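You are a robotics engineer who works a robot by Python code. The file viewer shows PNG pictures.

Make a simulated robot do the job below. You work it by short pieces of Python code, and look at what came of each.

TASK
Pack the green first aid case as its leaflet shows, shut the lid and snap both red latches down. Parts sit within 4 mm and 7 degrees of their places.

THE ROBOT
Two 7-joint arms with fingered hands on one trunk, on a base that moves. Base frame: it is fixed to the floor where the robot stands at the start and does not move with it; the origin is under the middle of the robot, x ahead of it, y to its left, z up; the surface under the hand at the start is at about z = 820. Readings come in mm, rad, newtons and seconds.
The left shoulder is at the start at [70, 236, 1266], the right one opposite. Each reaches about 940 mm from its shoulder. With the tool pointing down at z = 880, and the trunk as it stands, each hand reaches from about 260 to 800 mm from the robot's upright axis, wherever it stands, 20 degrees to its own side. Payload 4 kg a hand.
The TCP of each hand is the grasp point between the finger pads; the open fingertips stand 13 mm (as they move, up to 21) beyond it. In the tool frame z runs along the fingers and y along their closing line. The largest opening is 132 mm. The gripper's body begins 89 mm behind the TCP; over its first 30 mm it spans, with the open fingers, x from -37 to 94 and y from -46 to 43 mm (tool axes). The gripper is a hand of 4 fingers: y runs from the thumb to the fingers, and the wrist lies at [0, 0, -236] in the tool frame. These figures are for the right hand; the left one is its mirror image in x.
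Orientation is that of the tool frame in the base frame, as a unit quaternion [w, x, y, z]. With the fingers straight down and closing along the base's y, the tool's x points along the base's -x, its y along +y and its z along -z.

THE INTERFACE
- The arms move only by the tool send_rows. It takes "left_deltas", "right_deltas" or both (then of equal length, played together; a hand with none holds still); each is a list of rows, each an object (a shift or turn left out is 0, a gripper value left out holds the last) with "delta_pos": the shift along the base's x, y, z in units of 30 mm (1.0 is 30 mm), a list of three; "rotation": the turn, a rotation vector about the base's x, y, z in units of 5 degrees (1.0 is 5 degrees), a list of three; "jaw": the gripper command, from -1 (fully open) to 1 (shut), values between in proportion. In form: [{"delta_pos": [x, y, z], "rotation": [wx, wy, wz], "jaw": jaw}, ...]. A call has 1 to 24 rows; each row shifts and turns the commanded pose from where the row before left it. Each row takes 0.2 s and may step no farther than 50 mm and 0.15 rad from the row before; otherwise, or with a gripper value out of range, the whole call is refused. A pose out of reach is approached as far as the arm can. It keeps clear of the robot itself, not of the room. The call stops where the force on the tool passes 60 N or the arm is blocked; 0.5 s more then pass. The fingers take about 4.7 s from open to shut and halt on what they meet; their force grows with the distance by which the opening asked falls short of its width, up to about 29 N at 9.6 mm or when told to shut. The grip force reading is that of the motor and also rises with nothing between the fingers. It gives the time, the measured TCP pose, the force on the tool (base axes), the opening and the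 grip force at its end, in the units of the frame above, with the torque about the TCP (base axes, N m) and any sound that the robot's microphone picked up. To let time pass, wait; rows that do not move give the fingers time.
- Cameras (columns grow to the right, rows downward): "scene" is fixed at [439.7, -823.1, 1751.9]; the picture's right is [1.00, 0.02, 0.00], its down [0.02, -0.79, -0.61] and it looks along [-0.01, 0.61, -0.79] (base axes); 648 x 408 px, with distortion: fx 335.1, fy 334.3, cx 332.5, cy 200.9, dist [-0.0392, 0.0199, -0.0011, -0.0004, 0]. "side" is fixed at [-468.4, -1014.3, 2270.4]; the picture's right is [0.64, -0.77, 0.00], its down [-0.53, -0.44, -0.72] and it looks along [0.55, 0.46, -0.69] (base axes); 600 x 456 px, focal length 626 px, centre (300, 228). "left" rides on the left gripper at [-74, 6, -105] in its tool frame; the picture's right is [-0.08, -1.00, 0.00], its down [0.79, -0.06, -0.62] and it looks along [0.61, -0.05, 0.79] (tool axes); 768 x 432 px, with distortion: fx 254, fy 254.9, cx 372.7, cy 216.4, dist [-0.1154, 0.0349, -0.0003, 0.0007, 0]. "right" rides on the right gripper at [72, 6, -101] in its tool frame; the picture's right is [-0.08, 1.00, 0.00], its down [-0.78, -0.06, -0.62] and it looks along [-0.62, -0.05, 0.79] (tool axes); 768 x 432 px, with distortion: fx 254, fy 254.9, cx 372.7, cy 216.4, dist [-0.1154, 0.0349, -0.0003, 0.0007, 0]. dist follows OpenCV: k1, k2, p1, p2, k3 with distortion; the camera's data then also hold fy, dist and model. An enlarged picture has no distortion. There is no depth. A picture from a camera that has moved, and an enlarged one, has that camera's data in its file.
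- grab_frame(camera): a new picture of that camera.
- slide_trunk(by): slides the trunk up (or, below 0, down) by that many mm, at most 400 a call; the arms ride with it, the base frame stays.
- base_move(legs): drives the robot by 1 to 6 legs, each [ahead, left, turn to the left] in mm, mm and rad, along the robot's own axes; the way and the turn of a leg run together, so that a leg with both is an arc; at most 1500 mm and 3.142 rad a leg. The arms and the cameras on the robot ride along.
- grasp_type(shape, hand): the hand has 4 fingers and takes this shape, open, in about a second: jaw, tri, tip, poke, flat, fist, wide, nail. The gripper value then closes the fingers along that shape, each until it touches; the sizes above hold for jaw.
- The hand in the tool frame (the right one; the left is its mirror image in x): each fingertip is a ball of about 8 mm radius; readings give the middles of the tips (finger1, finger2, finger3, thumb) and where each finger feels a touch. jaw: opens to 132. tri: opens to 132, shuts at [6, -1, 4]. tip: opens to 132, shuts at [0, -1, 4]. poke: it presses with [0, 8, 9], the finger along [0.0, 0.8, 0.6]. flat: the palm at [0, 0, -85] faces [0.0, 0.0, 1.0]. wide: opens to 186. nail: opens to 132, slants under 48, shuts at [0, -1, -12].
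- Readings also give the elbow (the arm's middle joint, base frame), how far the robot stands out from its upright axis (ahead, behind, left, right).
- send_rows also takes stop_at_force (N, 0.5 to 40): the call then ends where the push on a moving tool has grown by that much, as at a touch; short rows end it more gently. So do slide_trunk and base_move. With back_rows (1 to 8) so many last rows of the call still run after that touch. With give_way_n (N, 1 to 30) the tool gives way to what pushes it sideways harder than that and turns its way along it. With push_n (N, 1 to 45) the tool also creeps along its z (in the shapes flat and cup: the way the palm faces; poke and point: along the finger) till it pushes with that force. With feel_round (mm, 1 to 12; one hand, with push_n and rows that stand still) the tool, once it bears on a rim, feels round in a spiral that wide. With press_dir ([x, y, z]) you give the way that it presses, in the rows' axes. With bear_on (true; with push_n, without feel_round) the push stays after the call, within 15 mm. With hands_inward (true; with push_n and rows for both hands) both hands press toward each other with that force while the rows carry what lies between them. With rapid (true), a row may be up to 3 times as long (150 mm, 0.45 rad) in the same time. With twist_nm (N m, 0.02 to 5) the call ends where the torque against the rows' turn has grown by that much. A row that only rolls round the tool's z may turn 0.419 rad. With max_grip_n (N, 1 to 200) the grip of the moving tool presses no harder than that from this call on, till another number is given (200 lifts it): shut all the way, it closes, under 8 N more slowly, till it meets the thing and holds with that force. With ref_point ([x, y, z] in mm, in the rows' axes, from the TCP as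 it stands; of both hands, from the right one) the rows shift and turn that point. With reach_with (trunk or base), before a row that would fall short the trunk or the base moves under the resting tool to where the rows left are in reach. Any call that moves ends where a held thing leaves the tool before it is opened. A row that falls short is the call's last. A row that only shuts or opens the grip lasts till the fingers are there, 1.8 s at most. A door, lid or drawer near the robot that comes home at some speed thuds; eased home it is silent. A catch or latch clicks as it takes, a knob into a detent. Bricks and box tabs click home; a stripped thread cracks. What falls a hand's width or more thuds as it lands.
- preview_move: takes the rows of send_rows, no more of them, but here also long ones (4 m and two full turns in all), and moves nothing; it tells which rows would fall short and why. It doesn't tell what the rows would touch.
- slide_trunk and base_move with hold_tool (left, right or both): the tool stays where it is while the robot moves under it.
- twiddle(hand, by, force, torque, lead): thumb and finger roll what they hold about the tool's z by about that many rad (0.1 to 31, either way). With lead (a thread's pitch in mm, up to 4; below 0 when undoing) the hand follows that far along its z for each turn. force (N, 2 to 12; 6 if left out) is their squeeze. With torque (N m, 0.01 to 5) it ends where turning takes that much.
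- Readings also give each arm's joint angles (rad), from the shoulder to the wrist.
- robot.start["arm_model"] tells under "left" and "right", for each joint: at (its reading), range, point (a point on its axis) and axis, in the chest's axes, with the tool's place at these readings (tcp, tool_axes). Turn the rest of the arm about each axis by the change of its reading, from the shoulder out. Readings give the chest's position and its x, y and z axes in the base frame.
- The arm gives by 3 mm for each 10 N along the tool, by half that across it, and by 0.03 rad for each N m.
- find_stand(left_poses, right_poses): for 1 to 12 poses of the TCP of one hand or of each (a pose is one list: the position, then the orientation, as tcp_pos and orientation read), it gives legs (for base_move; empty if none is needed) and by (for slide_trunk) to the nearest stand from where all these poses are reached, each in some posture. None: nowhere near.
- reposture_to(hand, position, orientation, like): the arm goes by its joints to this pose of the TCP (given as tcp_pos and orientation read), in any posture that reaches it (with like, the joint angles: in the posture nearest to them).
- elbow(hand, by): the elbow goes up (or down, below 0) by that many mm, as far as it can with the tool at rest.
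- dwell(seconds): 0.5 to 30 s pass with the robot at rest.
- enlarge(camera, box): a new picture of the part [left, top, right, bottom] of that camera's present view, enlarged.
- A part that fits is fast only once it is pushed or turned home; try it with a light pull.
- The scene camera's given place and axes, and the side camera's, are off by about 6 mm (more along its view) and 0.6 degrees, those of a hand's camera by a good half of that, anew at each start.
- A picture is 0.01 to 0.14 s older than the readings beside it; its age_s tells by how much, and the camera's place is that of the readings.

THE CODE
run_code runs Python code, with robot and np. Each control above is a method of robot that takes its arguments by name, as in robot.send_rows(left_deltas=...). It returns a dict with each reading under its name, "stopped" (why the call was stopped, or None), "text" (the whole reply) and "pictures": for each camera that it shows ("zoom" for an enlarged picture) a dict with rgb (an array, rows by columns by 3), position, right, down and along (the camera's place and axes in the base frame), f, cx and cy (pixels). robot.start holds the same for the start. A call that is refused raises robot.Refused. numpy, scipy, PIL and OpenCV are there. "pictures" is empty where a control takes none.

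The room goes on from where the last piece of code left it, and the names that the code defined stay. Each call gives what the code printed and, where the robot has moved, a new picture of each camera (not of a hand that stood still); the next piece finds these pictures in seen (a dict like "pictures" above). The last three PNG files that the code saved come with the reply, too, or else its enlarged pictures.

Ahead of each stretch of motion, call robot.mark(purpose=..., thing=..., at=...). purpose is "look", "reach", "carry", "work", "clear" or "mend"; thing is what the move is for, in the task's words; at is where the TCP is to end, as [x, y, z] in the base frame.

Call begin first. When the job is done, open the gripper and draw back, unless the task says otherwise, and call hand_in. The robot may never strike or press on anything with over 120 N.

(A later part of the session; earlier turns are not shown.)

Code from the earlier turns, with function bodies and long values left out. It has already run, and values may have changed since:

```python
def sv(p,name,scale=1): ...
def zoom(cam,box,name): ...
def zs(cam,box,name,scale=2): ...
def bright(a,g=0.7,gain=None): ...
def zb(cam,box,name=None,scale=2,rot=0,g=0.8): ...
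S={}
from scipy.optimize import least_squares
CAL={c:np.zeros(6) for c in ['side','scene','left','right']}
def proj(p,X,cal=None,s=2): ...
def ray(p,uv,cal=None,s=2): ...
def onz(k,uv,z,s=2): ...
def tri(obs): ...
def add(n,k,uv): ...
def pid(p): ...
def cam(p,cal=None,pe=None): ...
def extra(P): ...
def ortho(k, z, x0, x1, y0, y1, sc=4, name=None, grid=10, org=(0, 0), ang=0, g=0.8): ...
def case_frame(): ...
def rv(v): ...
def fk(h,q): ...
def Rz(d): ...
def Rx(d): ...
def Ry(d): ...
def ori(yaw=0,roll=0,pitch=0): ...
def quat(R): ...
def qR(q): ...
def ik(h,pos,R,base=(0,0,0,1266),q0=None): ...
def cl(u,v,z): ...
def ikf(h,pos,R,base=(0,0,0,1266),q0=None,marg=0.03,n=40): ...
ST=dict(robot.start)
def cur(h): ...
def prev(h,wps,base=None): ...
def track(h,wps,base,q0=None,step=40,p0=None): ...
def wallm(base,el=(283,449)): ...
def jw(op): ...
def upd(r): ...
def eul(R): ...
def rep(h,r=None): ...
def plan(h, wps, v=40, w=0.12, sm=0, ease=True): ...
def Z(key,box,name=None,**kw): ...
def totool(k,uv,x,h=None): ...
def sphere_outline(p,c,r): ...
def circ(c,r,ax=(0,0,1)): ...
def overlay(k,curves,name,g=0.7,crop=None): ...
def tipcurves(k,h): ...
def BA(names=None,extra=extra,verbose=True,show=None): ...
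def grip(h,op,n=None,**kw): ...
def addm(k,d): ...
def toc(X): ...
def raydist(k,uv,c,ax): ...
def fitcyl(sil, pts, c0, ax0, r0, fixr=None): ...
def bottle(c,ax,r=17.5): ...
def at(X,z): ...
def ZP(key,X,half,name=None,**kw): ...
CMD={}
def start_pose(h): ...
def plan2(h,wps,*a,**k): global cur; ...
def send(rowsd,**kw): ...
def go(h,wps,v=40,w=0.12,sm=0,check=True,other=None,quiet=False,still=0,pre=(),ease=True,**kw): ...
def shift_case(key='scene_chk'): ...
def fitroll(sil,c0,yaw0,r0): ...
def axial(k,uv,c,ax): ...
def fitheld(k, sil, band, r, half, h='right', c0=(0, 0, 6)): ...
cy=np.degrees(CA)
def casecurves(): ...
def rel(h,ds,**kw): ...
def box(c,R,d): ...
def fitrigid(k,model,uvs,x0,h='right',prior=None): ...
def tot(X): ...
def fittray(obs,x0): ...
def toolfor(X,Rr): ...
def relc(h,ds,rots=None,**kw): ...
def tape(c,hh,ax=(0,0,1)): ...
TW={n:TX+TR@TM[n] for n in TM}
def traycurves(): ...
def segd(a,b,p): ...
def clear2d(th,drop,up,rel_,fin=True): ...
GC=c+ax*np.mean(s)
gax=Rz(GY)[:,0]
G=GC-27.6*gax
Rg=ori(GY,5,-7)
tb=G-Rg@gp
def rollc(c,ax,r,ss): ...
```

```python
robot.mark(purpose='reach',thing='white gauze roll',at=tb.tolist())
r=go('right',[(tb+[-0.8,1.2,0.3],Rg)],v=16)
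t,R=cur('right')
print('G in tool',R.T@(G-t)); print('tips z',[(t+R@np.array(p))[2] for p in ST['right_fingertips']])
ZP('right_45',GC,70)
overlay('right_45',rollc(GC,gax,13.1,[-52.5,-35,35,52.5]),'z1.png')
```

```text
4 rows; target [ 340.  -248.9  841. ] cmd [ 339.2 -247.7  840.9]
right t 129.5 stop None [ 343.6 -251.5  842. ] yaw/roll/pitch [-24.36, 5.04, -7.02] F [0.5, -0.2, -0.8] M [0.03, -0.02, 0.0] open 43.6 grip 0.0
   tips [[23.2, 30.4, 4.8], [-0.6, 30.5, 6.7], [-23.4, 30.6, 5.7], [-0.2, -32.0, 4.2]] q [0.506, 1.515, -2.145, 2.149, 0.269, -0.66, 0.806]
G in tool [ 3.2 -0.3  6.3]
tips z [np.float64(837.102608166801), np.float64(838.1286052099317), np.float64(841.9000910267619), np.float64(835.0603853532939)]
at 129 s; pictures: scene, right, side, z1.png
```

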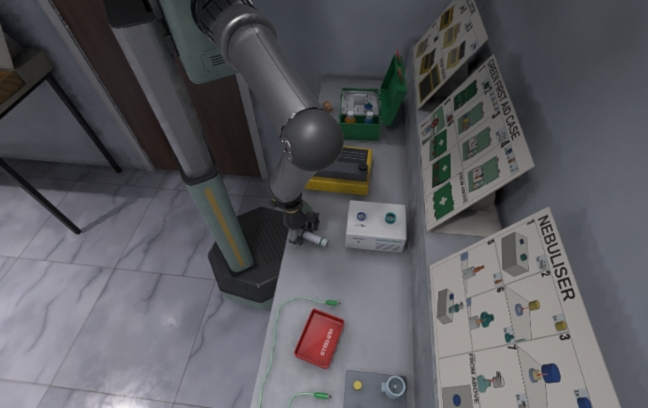

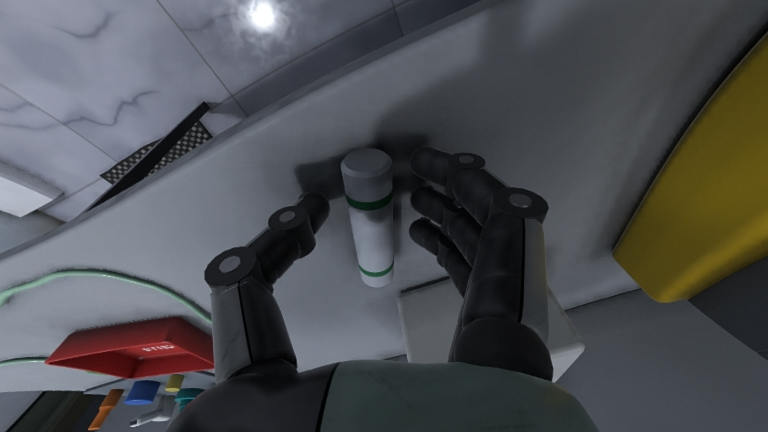

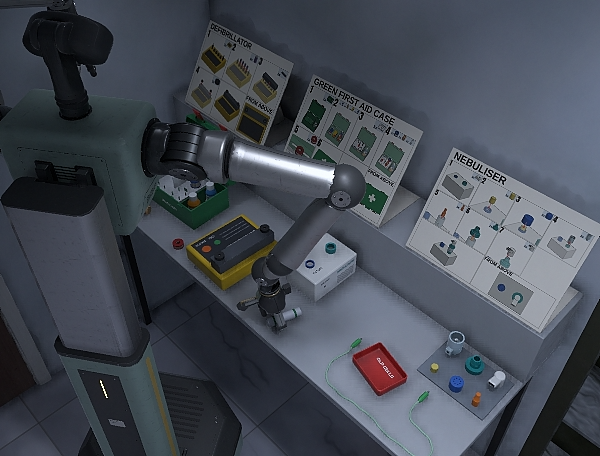

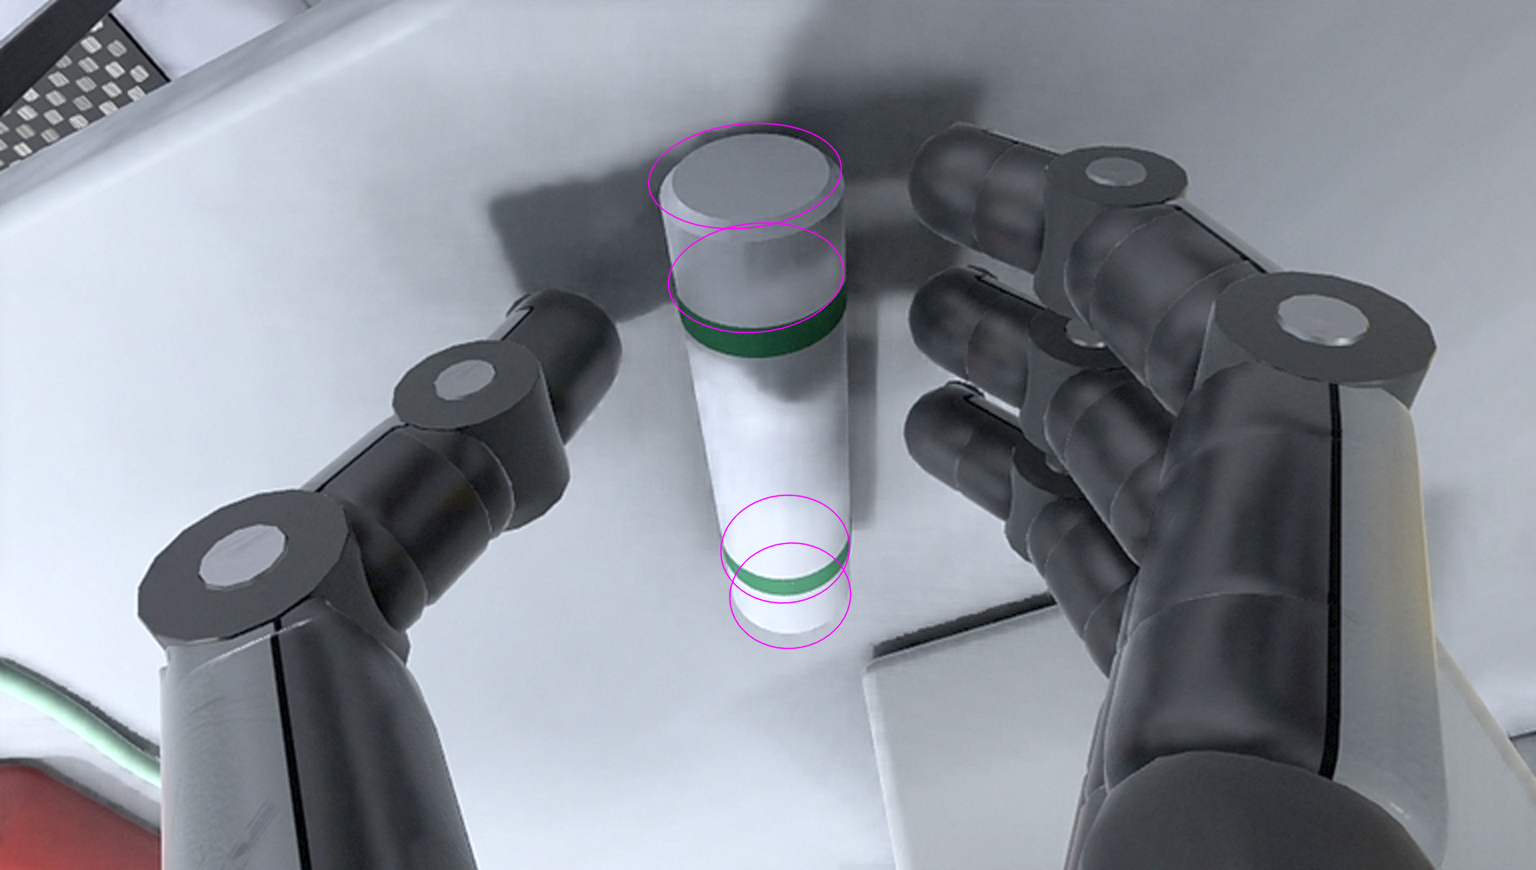

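```python
d=np.array([-2.6,1.7,-1.3])
r=send({'right':[{'delta_pos':(d/30).tolist()},{'jaw':jw(14)},{},{}]},max_grip_n=10);rep('right')
print(r['text'][-900:])
t,R=cur('right')
print('G in tool',R.T@(G-t)); print('tips z',[(t+R@np.array(p))[2] for p in ST['right_fingertips']])
ZP('right_46',GC,70)
overlay('right_46',rollc(GC,gax,13.1,[-52.5,-35,35,52.5]),'z1.png')
ZP('scene_46',GC+[0,0,10],70,'z2.png')
```

```text
right t 131.8 stop None [ 338.4 -247.4  843.3] yaw/roll/pitch [-24.47, 5.05, -7.01] F [0.1, -0.6, 0.7] M [-0.04, 0.0, 0.01] open 21.2 grip 10.3
   tips [[23.1, 17.7, 5.4], [0.0, 17.9, 6.3], [-22.3, 17.3, 4.5], [-0.5, -20.4, 4.1]] q [0.501, 1.504, -2.149, 2.152, 0.283, -0.674, 0.805]
   > left_mean force: [-0.17, 0.12, -0.02]
   > right_mean force: [0.17, 0.04, 0.13]
   > right_touch: [[20.5, 13.3, 4.6], [0.6, 12.7, 7.3], [-22.7, 10.7, 6.5], [-0.1, -13.4, 5.7]]
 -0.529]
left_elbow: [75.9, 569.0, 1636.1]
right_tcp_pos: [338.4, -247.4, 843.3]
right_orientation: [0.069, 0.214, 0.974, 0.03]
right_force: [0.1, -0.6, 0.7]
right_mean force: [0.17, 0.04, 0.13]
right_moment: [-0.04, 0.0, 0.01]
right_opening: 21.2
right_finger_force: 10.3
right_shape: jaw
right_fingertips: [[23.1, 17.7, 5.4], [0.0, 17.9, 6.3], [-22.3, 17.3, 4.5], [-0.5, -20.4, 4.1]]
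right_touch: [[20.5, 13.3, 4.6], [0.6, 12.7, 7.3], [-22.7, 10.7, 6.5], [-0.1, -13.4, 5.7]]
right_joint angles: [0.501, 1.504, -2.149, 2.152, 0.283, -0.674, 0.805]
right_elbow: [398.4, -415.0, 1380.4]
right joints allow a turn about the tool's z of: [2.094, -3.84]
trunk travel left (down, up): [-911.0, 29.0]
robot x, y, heading: [47.1, 54.8, 0.508]
stands out: [586.0, 288.0, 518.0, 653.0]
chest position: [53.4, 55.1, 1431.4]
chest axes: [[0.875, 0.4841, -0.002], [-0.4841, 0.875, 0.0008], [0.0021, 0.0003, 1.0]]
G in tool [-3.  -2.   8.2]
tips z [np.float64(836.7100882582616), np.float64(838.6458085074685), np.float64(843.0833505143816), np.float64(837.5128017973609)]
at 132 s; pictures: scene, right, side, z1.png, z2.png
```

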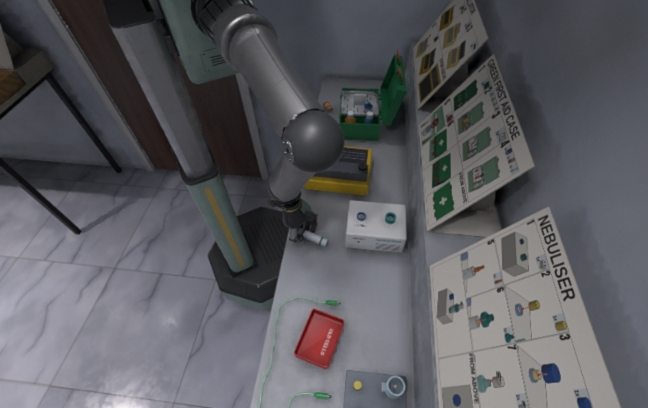

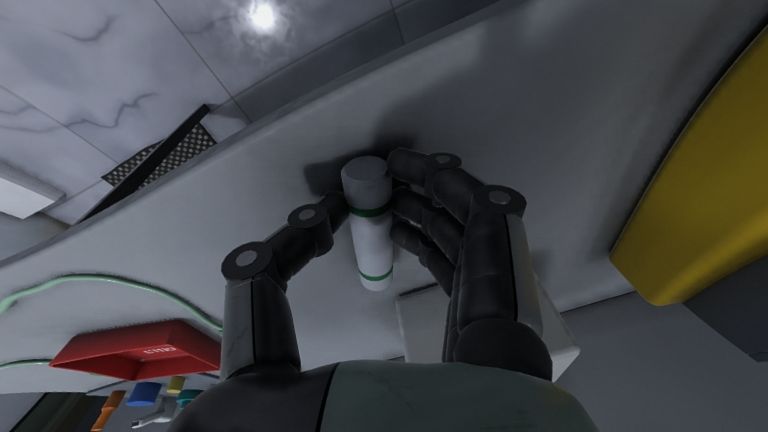

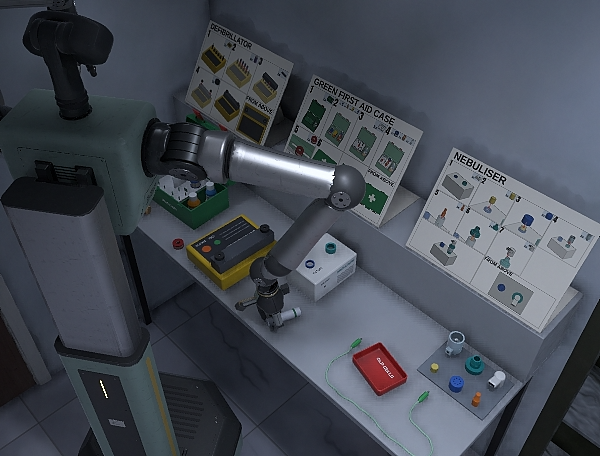

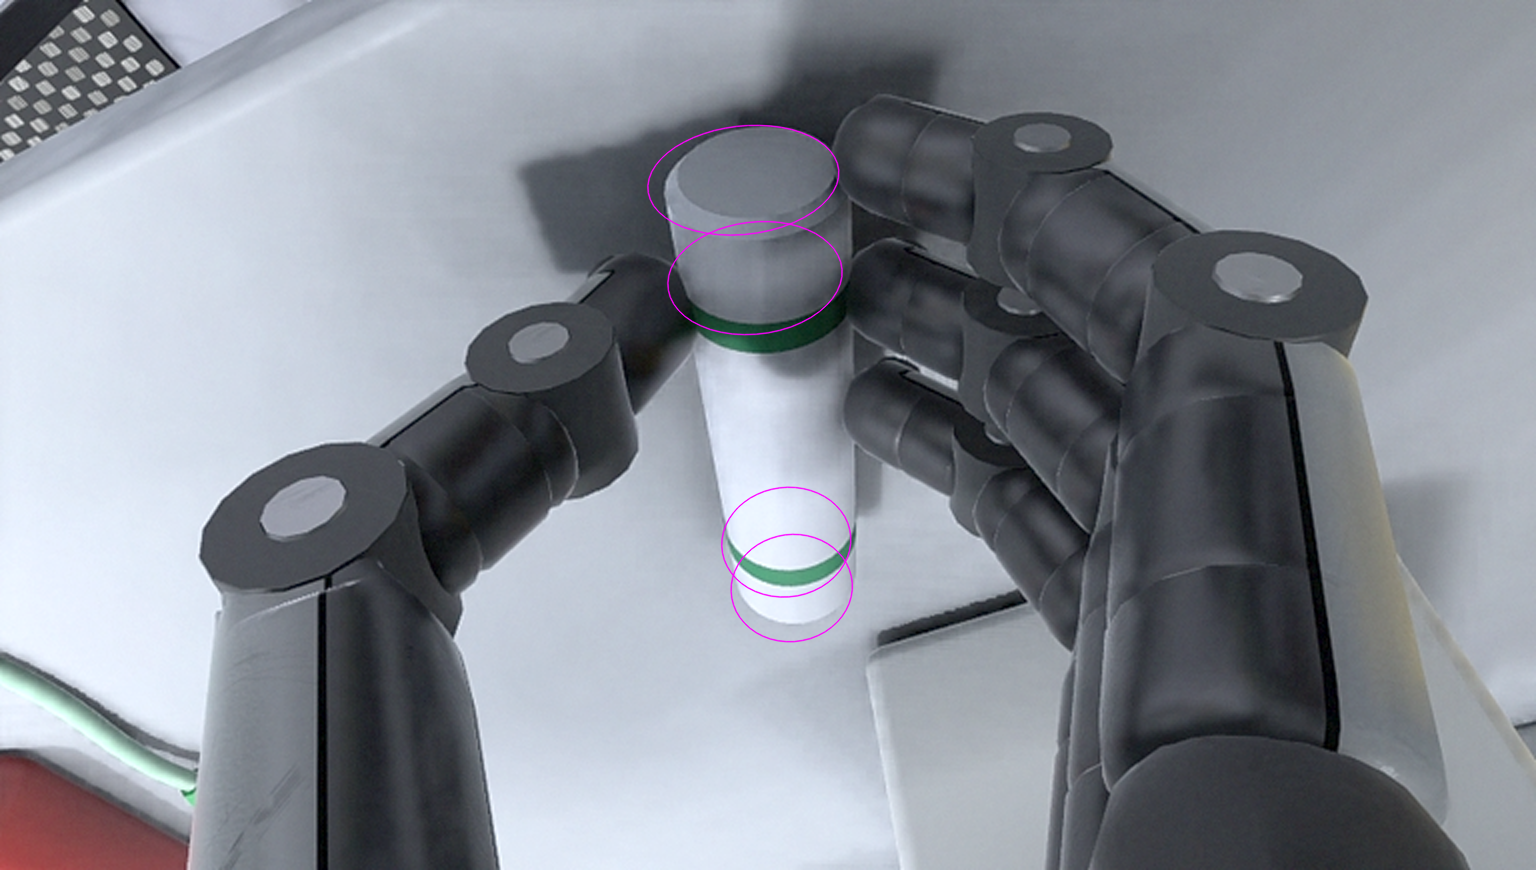

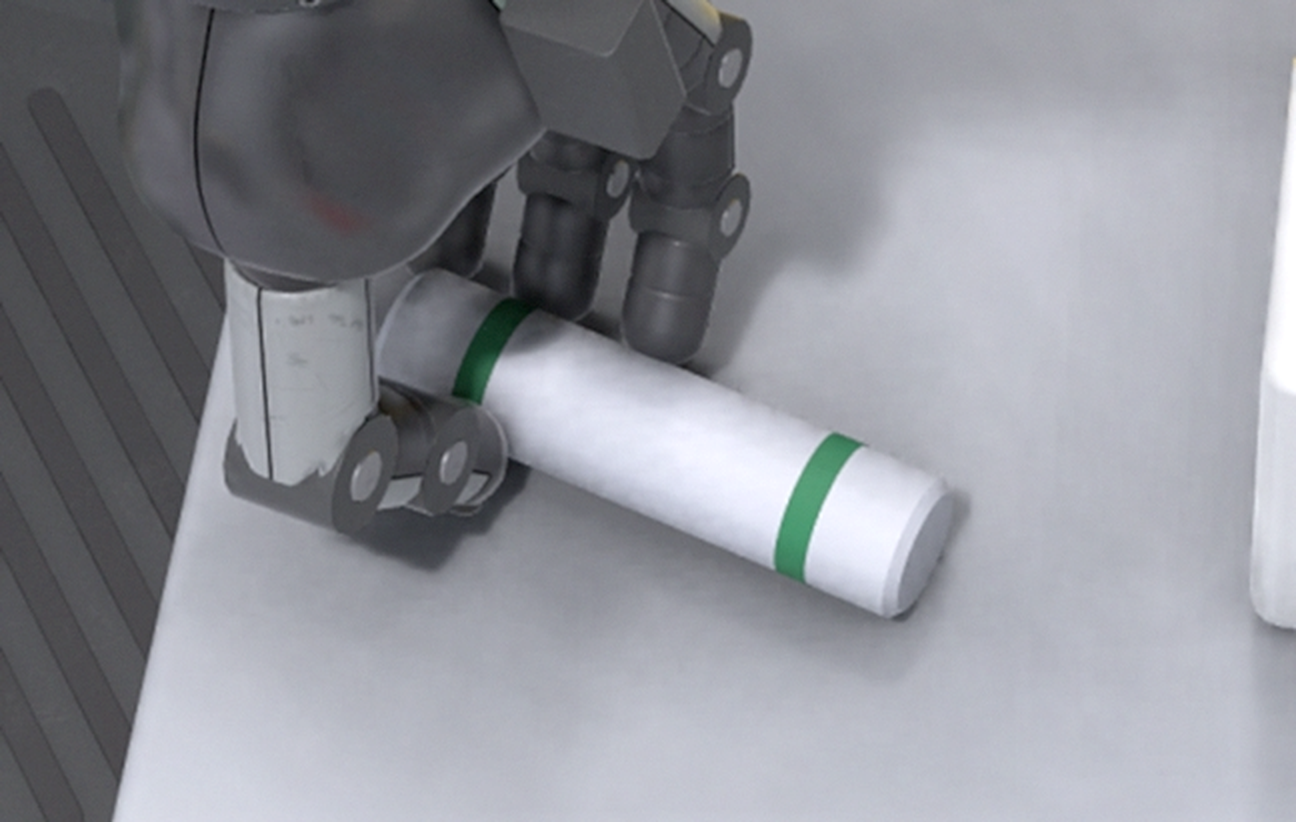

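```python
GS=cl(-8.4,75.5,896.2)
robot.mark(purpose='carry',thing='white gauze roll',at=cl(-39,75,904).tolist())
t,R=cur('right')
r=go('right',[(t+[0,0,45],None)],v=14)
print(ST['right_touch'])
t,R=cur('right')
ZP('right_47',t+R@np.array([-30,0,12]),70,'z1.png')
ZP('scene_47',t+R@np.array([-30,0,5]),70,'z2.png')
```

```text
5 rows; target [ 338.4 -247.4  888.3] cmd [ 338.  -247.   887.4]
right t 133.2 stop None [ 337.2 -245.7  887.8] yaw/roll/pitch [-24.36, 5.04, -7.02] F [-0.1, -0.1, -0.6] M [-0.01, -0.01, 0.04] open 21.2 grip 10.4
   tips [[23.1, 17.7, 5.4], [0.0, 17.9, 6.3], [-22.3, 17.3, 4.5], [-0.5, -20.4, 4.1]] q [0.504, 1.651, -2.117, 2.297, 0.243, -0.682, 0.747]
   > right_touch: [[20.4, 13.0, 5.0], [-0.4, 13.2, 7.6], [-23.4, 10.3, 6.6], [0.0, -12.4, 5.3]]
[[20.4, 13.0, 5.0], [-0.4, 13.2, 7.6], [-23.4, 10.3, 6.6], [0.0, -12.4, 5.3]]
at 133 s; pictures: scene, right, side, z1.png, z2.png
```

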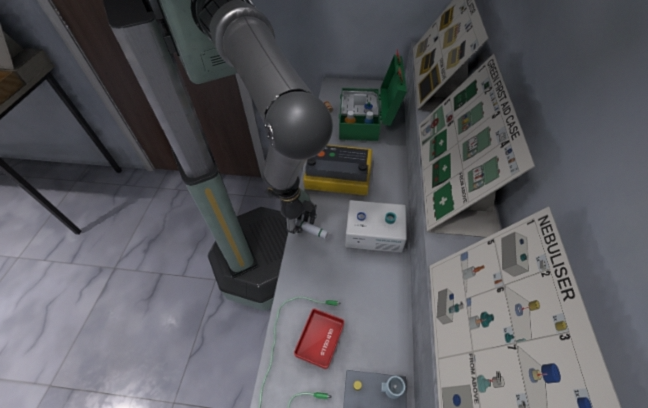

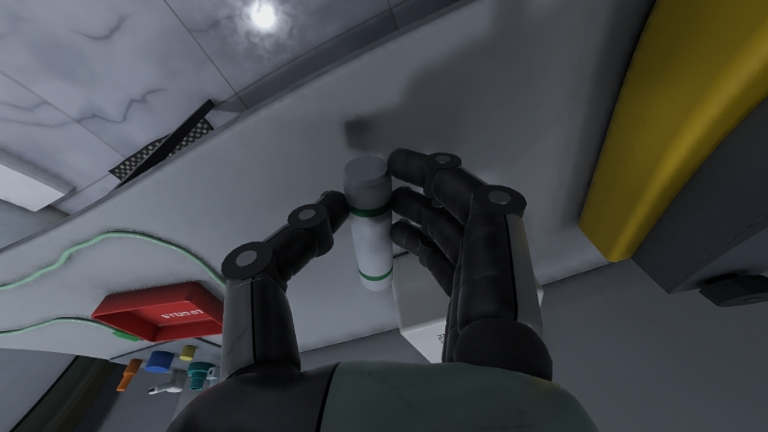

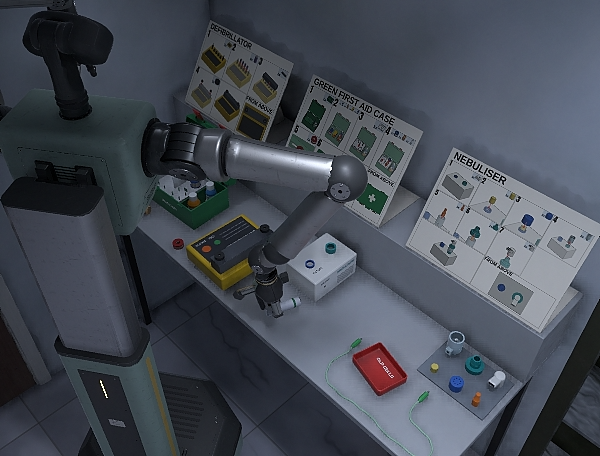

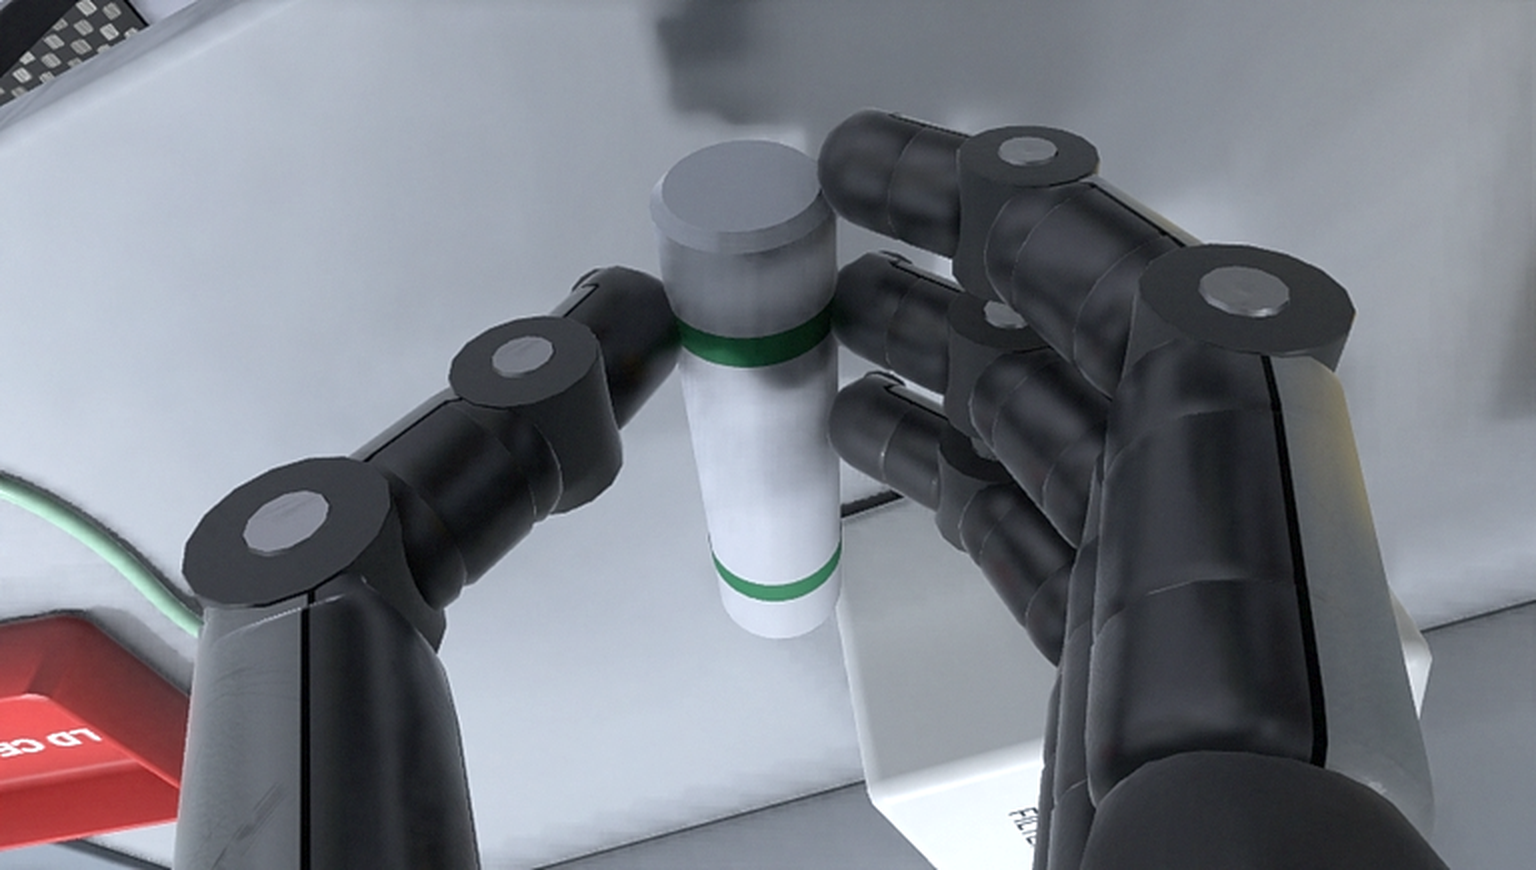

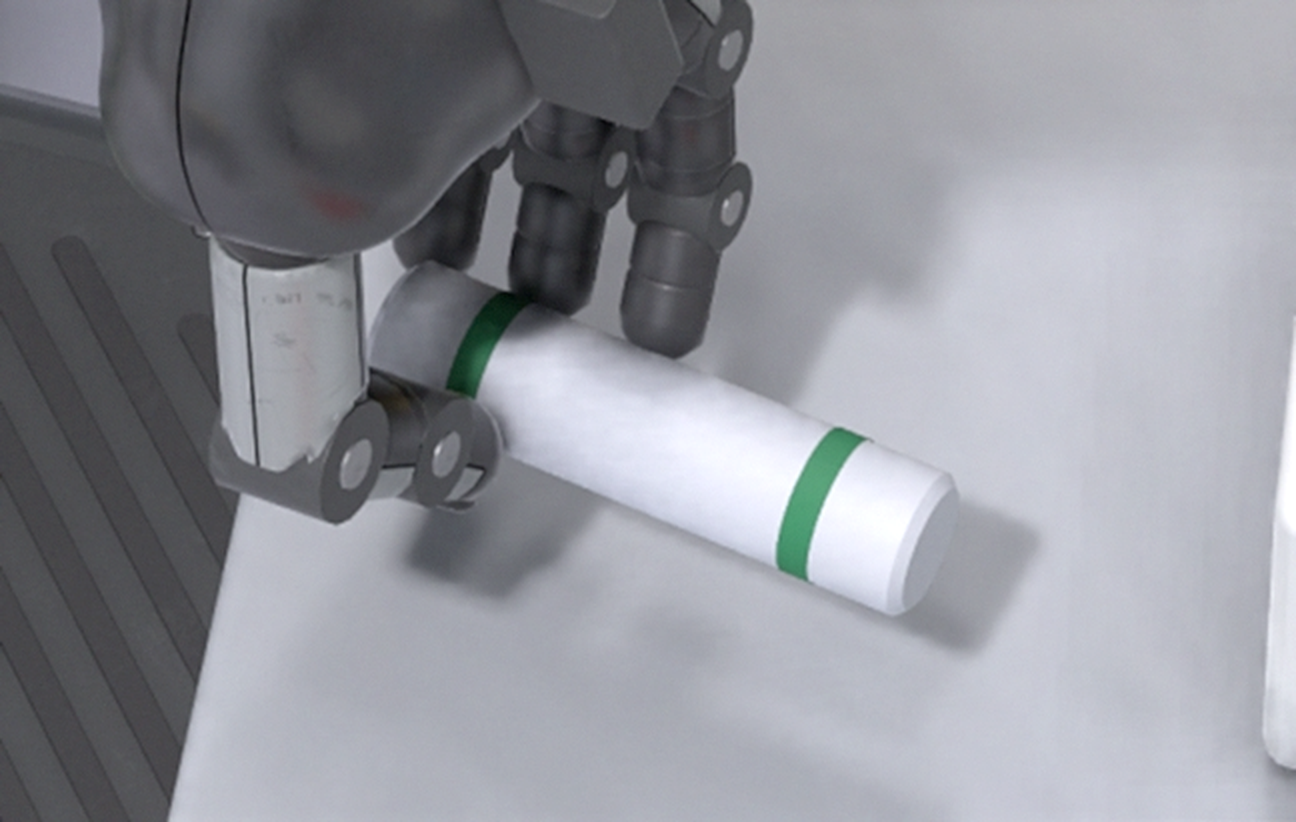

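```python
def circdist(k,uv,c,ax,r):
    p=S[k];C=np.array(circ(c,r,ax));
    e1=np.cross(ax,[0,0,1.]) if abs(ax[2])<0.9 else np.cross(ax,[1.,0,0]);e1/=np.linalg.norm(e1);e2=np.cross(ax,e1)
    th=np.linspace(0,2*np.pi,721);C=c+r*(np.outer(np.cos(th),e1)+np.outer(np.sin(th),e2))
    U=proj(p,C);i=np.argmin(np.linalg.norm(U-uv,axis=1));i=min(max(i,1),719);tn=U[i+1]-U[i-1];tn/=np.linalg.norm(tn)
    dd=np.array(uv)-U[i];pos,Rc=cam(p)
    return (tn[0]*dd[1]-tn[1]*dd[0])*((C[i]-pos)@Rc)[2]/(2*p['f'])
def fitroll2(sil,cir,c0,ax0,r,prior=()):
    e1=np.cross(ax0,[0,0,1.]);e1/=np.linalg.norm(e1);e2=np.cross(ax0,e1)
    def un(x): a=ax0+e1*x[3]+e2*x[4];return c0+x[:3],a/np.linalg.norm(a)
    def res(x):
        c,ax=un(x)
        return [raydist(k,uv,c,ax)-r for k,uv in sil]+[circdist(k,uv,c+ax*s,ax,rr) for k,uv,s,rr in cir]+[f(c,ax) for f in prior]
    o=least_squares(res,np.zeros(5),diff_step=None,x_scale=[1,1,1,.02,.02]);print(np.round(o.fun,1).tolist());return un(o.x)
t,R=cur('right')
k='right_47'
sil=[(k,uv) for uv in [(650,205),(682,350),(700,470),(716,570),(838,370),(839,480),(841,560)]]
cir=[(k,uv,-52.5,11.2) for uv in [(745,140),(662,196),(735,231)]]+[(k,(757,337),-35,13.2),(k,(777,601),35,13.2),(k,(760,367),-28.5,13.2),(k,(776,586),28.5,13.2),(k,(779,638),50.5,13.1),(k,(738,251),-50.5,13.1)]
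c,ax=fitroll2(sil,cir,GC+[-1,2,44],gax,13.1)
print(c,ax*100,R.T@(c-t),R.T@ax*100)
overlay(k,rollc(c,ax,13.1,[-50.5,-35,-28.5,28.5,35,50.5])+rollc(c,ax,11.2,[-52.5]),'z1.png')
overlay('scene_47',rollc(c,ax,13.1,[-50.5,-35,-28.5,28.5,35,50.5])+rollc(c,ax,11.2,[52.5]),'z2.png');
```

```text
[0.2, -0.7, -0.2, 0.2, -0.1, -0.2, -0.0, -0.1, -0.2, -0.1, 0.0, -0.1, 0.3, -0.7, 0.5, -0.0]
[ 368.1 -259.9  877.6] [ 90.5 -42.6   0.7] [-32.5  -1.1  14.2] [-99.3  -1.4  11.4]
at 133 s; pictures: z1.png, z2.png
```

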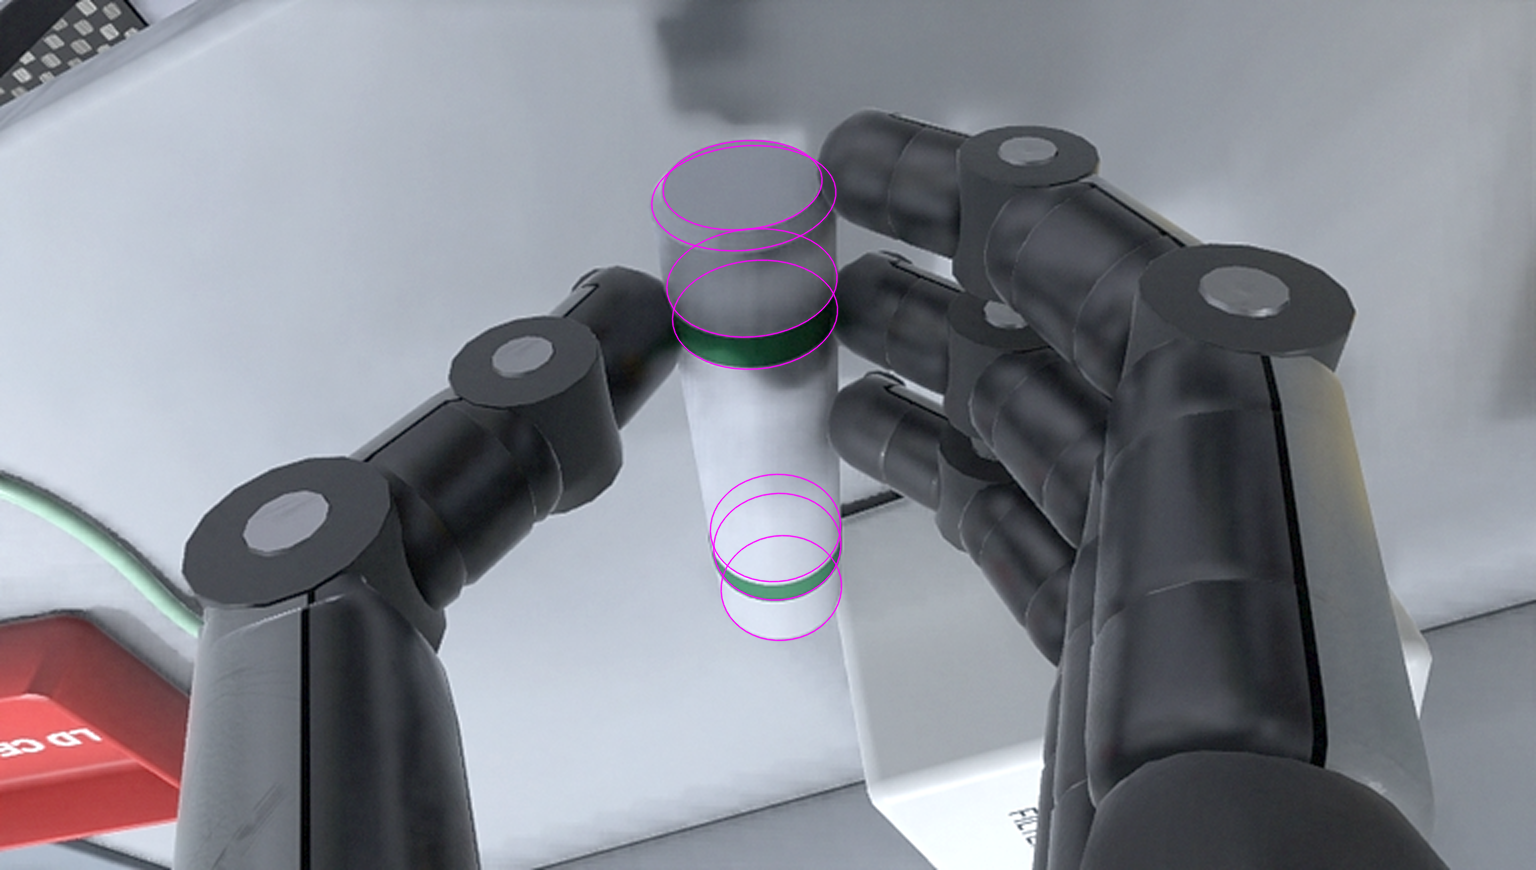

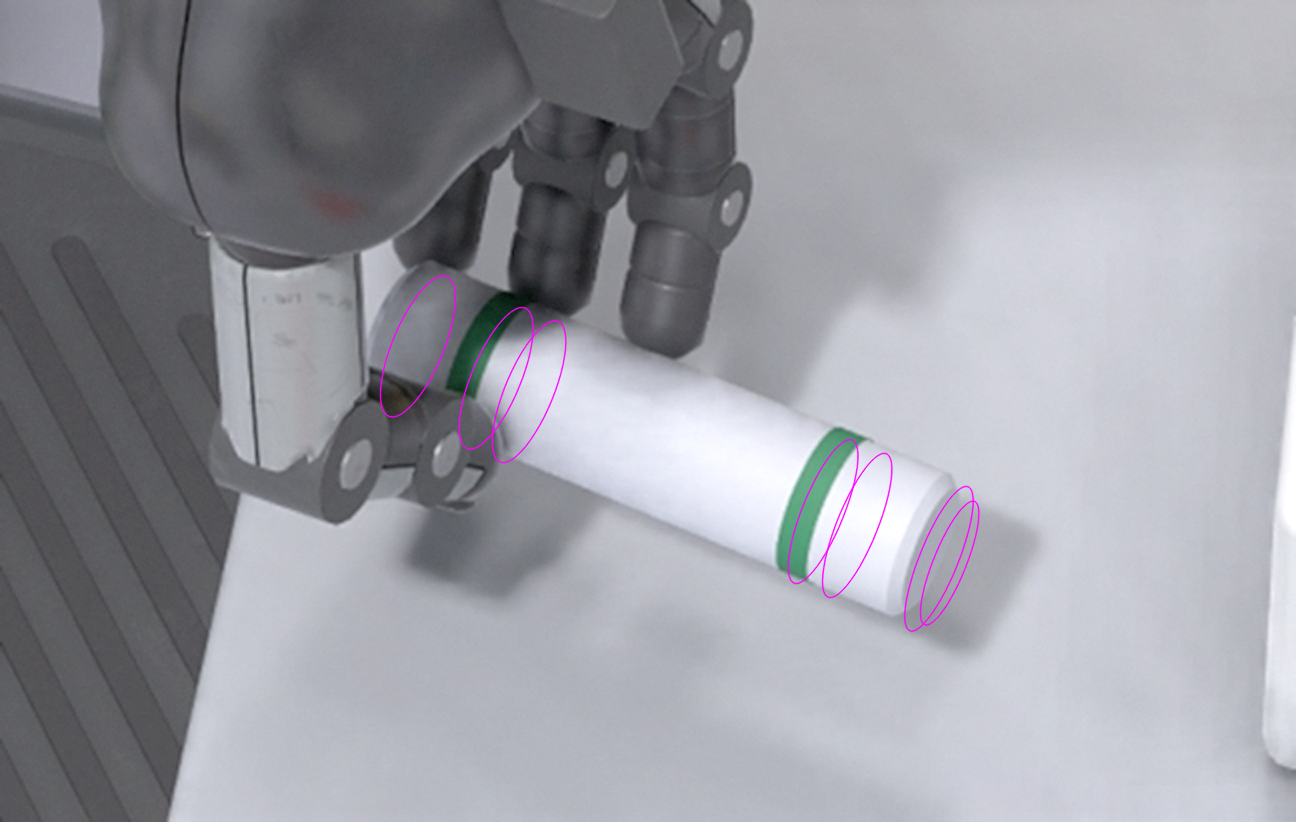

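```python
gc_t=np.array([-31.8,-1,13.4]);gax_t=R.T@ax
Rp=ori(cy+0.8,10,-7.2)
print('axis in case',Rz(cy).T@Rp@gax_t*100)
tp=GS-Rp@gc_t;print(tp,toc(tp))
for n,p in zip(['f1','f2','f3','th'],ST['right_fingertips']): print(n,toc(tp+Rp@np.array(p)))
for n,p in [('f1dip',(23,32,-15)),('f1pip',(23,42,-46)),('thdip',(0,-28,-16)),('thpip',(0,-47,-44)),('box',(-57,0,-112)),('box2',(-57,0,-145))]: print(n,toc(tp+Rp@np.array(p,float)))
t,R=cur('right')
wps=[(t+[3,3,60],R),(np.array([375,-215,985.]),ori(-22,5.5,-7)),(np.array([480,-100,990.]),ori(-15,7,-7)),(cl(-42,40,985),Rp),(at(tp,970),Rp),(tp+[0,0,24],Rp)]
e,Q,E=track('right',wps,(47,55,29.1,1431),q0=ST['right_joint angles'])
print(np.round(e,1));print([np.round(q,2).tolist() for q in Q]);print([x[3] for x in E])
print(prev('right',wps))
```

```text
axis in case [100.   -0.2   0.9]
[499.6 402.4 905.5] [-41.6  74.4 905.5]
f1 [-64.1  93.  900.5]
f2 [-41.1  93.1 902.5]
f3 [-19.2  92.  906.9]
th [-40.3  55.  898.1]
f1dip [-66.7 103.5 922.9]
f1pip [-70.7 107.9 954.9]
thdip [-43.2  44.  916.3]
thpip [-46.4  20.5 940.4]
box [   1.2   54.5 1022. ]
box2 [  -2.9   48.7 1054.2]
[ 0.1 13.2 10.2  0.   0.1  0. ]
[[0.53, 1.86, -2.04, 2.46, 0.08, -0.67, 0.76], [0.77, 1.94, -1.92, 2.5, -0.36, -0.61, 0.97], [1.18, 1.5, -1.78, 2.41, -1.03, -0.57, 1.53], [1.32, 0.1, -1.67, 1.37, -1.25, -0.37, 1.77], [1.31, -0.01, -1.69, 1.17, -1.2, -0.34, 1.69], [1.25, -0.04, -1.73, 1.09, -1.12, -0.35, 1.63]]
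[array([ 345.6, -438. , 1485.3]), array([ 321.9, -444.3, 1495.1]), array([ 431.5, -393.9, 1404.9]), array([ 518.6,   45.2, 1344. ]), array([ 497.1,   77.2, 1338.9]), array([ 486.8,   80.8, 1318.5])]
right hand would fall short: row 2, 3 (row 2: joint 4 at its end (1 is at the shoulder); short by 31.0 mm and 0.017 rad; another posture of the arm reaches the last pose; with reach_with the robot looks for a place from which the rows are in reach)
right fingertips at the last pose, as now bent (base frame): [[480.0, 421.0, 926.0], [503.0, 419.0, 928.0], [525.0, 417.0, 932.0], [501.0, 381.0, 924.0]]
at 133 s; pictures: scene, side
```

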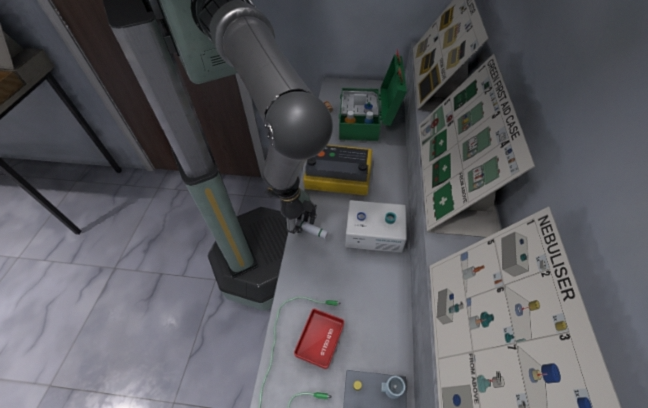

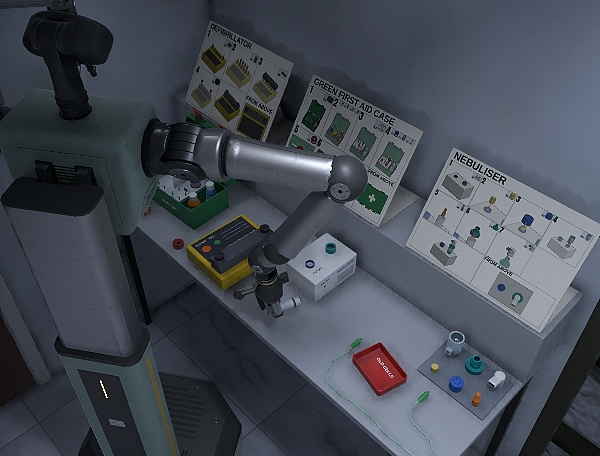

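```python
Rp=ori(cy+0.8,10,-6.8);tp=GS-Rp@gc_t
wps=[(np.array([345,-250,945.]),R),(np.array([400,-245,978.]),ori(-22,5.5,-6)),(np.array([495,-120,980.]),ori(-15,7,-5)),(cl(-42,40,980),Rp),(at(tp,968),Rp),(tp+[0,0,26],Rp)]
e,Q,E=track('right',wps,(47,55,29.1,1431),q0=ST['right_joint angles'])
print(np.round(e,1));print([np.round(q,2).tolist() for q in Q])
print(prev('right',wps))
rows=plan2('right',wps,42,0.12,14,True);print(len(rows));print(plan.pts if hasattr(plan,'pts') else '')
print(robot.preview_move(right_deltas=rows)['text'])
p=seen['scene'];p['cam']='scene'
print([onz(p,uv,905,s=1) for uv in [(350,201),(406,204),(405,240),(346,237)]])
```

```text
[0.1 0.1 0.  0.3 0.1 0. ]
[[0.54, 1.87, -2.03, 2.44, 0.06, -0.64, 0.77], [0.6, 1.97, -1.75, 2.45, -0.34, -0.5, 0.99], [0.75, 1.56, -1.36, 2.33, -0.97, -0.48, 1.39], [1.18, 0.1, -1.47, 1.32, -1.36, -0.52, 1.66], [1.19, -0.0, -1.49, 1.13, -1.29, -0.5, 1.57], [1.14, -0.02, -1.53, 1.06, -1.2, -0.5, 1.5]]
every row is in reach
right fingertips at the last pose, as now bent (base frame): [[480.0, 421.0, 928.0], [503.0, 419.0, 930.0], [525.0, 417.0, 934.0], [501.0, 381.0, 927.0]]
22
[[ 340.3 -247.8  907.4]
 [ 350.2 -249.2  944. ]
 [ 381.2 -246.5  966.6]
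 [ 410.9 -230.   977.9]
 [ 435.4 -198.4  978.7]
 [ 459.7 -166.4  979.3]
 [ 483.7 -134.3  979.8]
 [ 494.9  -97.9  980. ]
 [ 495.3  -57.7  980. ]
 [ 495.5  -17.5  980. ]
 [ 495.7   22.7  980. ]
 [ 495.9   62.9  980. ]
 [ 496.1  103.1  980. ]
 [ 496.3  143.3  980. ]
 [ 496.5  183.5  980. ]
 [ 496.8  223.7  980. ]
 [ 497.   263.8  980. ]
 [ 497.2  304.   980. ]
 [ 497.4  344.2  979.9]
 [ 498.5  383.   974.1]
 [ 499.6  402.   947.6]
 [ 499.6  402.4  931.8]]
every row is in reach
right fingertips at the last pose, as now bent (base frame): [[479.0, 422.0, 929.0], [502.0, 420.0, 930.0], [525.0, 418.0, 934.0], [500.0, 383.0, 927.0]]
[array([ 484.8, -167.7,  905. ]), array([ 661.5, -178.5,  905. ]), array([ 642. , -310.7,  905. ]), array([ 469.9, -301.6,  905. ])]
at 133 s; pictures: scene, side
```

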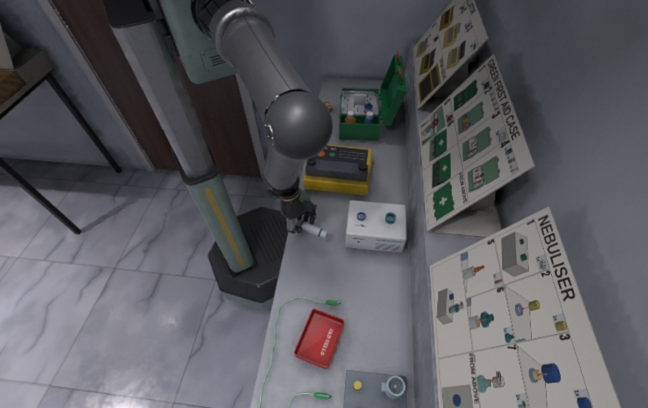

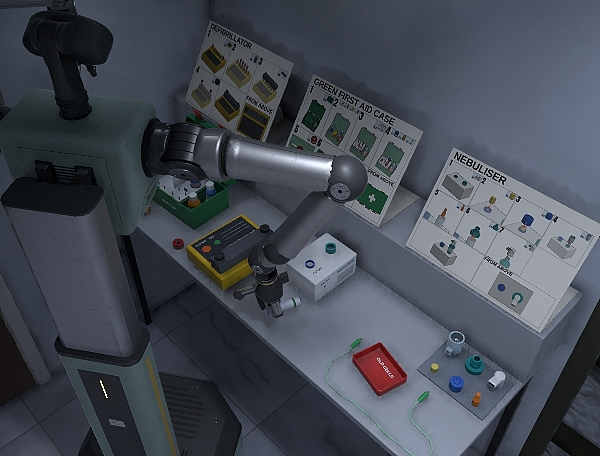

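```python
wps[-1]=(tp+[0,0,29],Rp);wps[-2]=(at(tp,974),Rp)
robot.mark(purpose='carry',thing='white gauze roll',at=tp.tolist())
r=go('right',wps,v=40,sm=12,still=1)
t,R=cur('right');c=t+R@gc_t;a=R@gax_t
print('gauze',toc(c),Rz(cy).T@a*100)
def gcur(c,a): return rollc(c,a,13.1,[-50.5,-35,35,50.5])+rollc(c,a,11.2,[-52.5])
ZP('right_48',c+[0,0,-15],85);overlay('right_48',gcur(c,a)+traycurves(),'z1.png')
ZP('left_48',c+[0,0,-15],65);overlay('left_48',gcur(c,a)+traycurves(),'z2.png');
```

```text
24 rows; target [499.6 402.4 934.8] cmd [499.8 402.  934.7]
right t 139.0 stop None [501.8 402.3 933.6] yaw/roll/pitch [-2.65, 9.7, -6.8] F [-0.2, 0.6, 0.3] M [-0.01, 0.0, 0.02] open 21.2 grip 10.4
   tips [[23.1, 17.7, 5.4], [0.1, 17.3, 4.8], [-22.3, 17.3, 4.5], [-0.5, -20.4, 4.1]] q [1.292, -0.035, -1.78, 1.134, -1.114, -0.314, 1.695]
   > right_touch: [[19.8, 12.6, 5.0], [0.4, 12.0, 6.9], [-22.8, 10.8, 6.3], [0.5, -14.3, 4.7]]
gauze [ -6.2  75.1 924. ] [100.   -1.1   0.2]
at 139 s; pictures: scene, right, side, z1.png, z2.png
```

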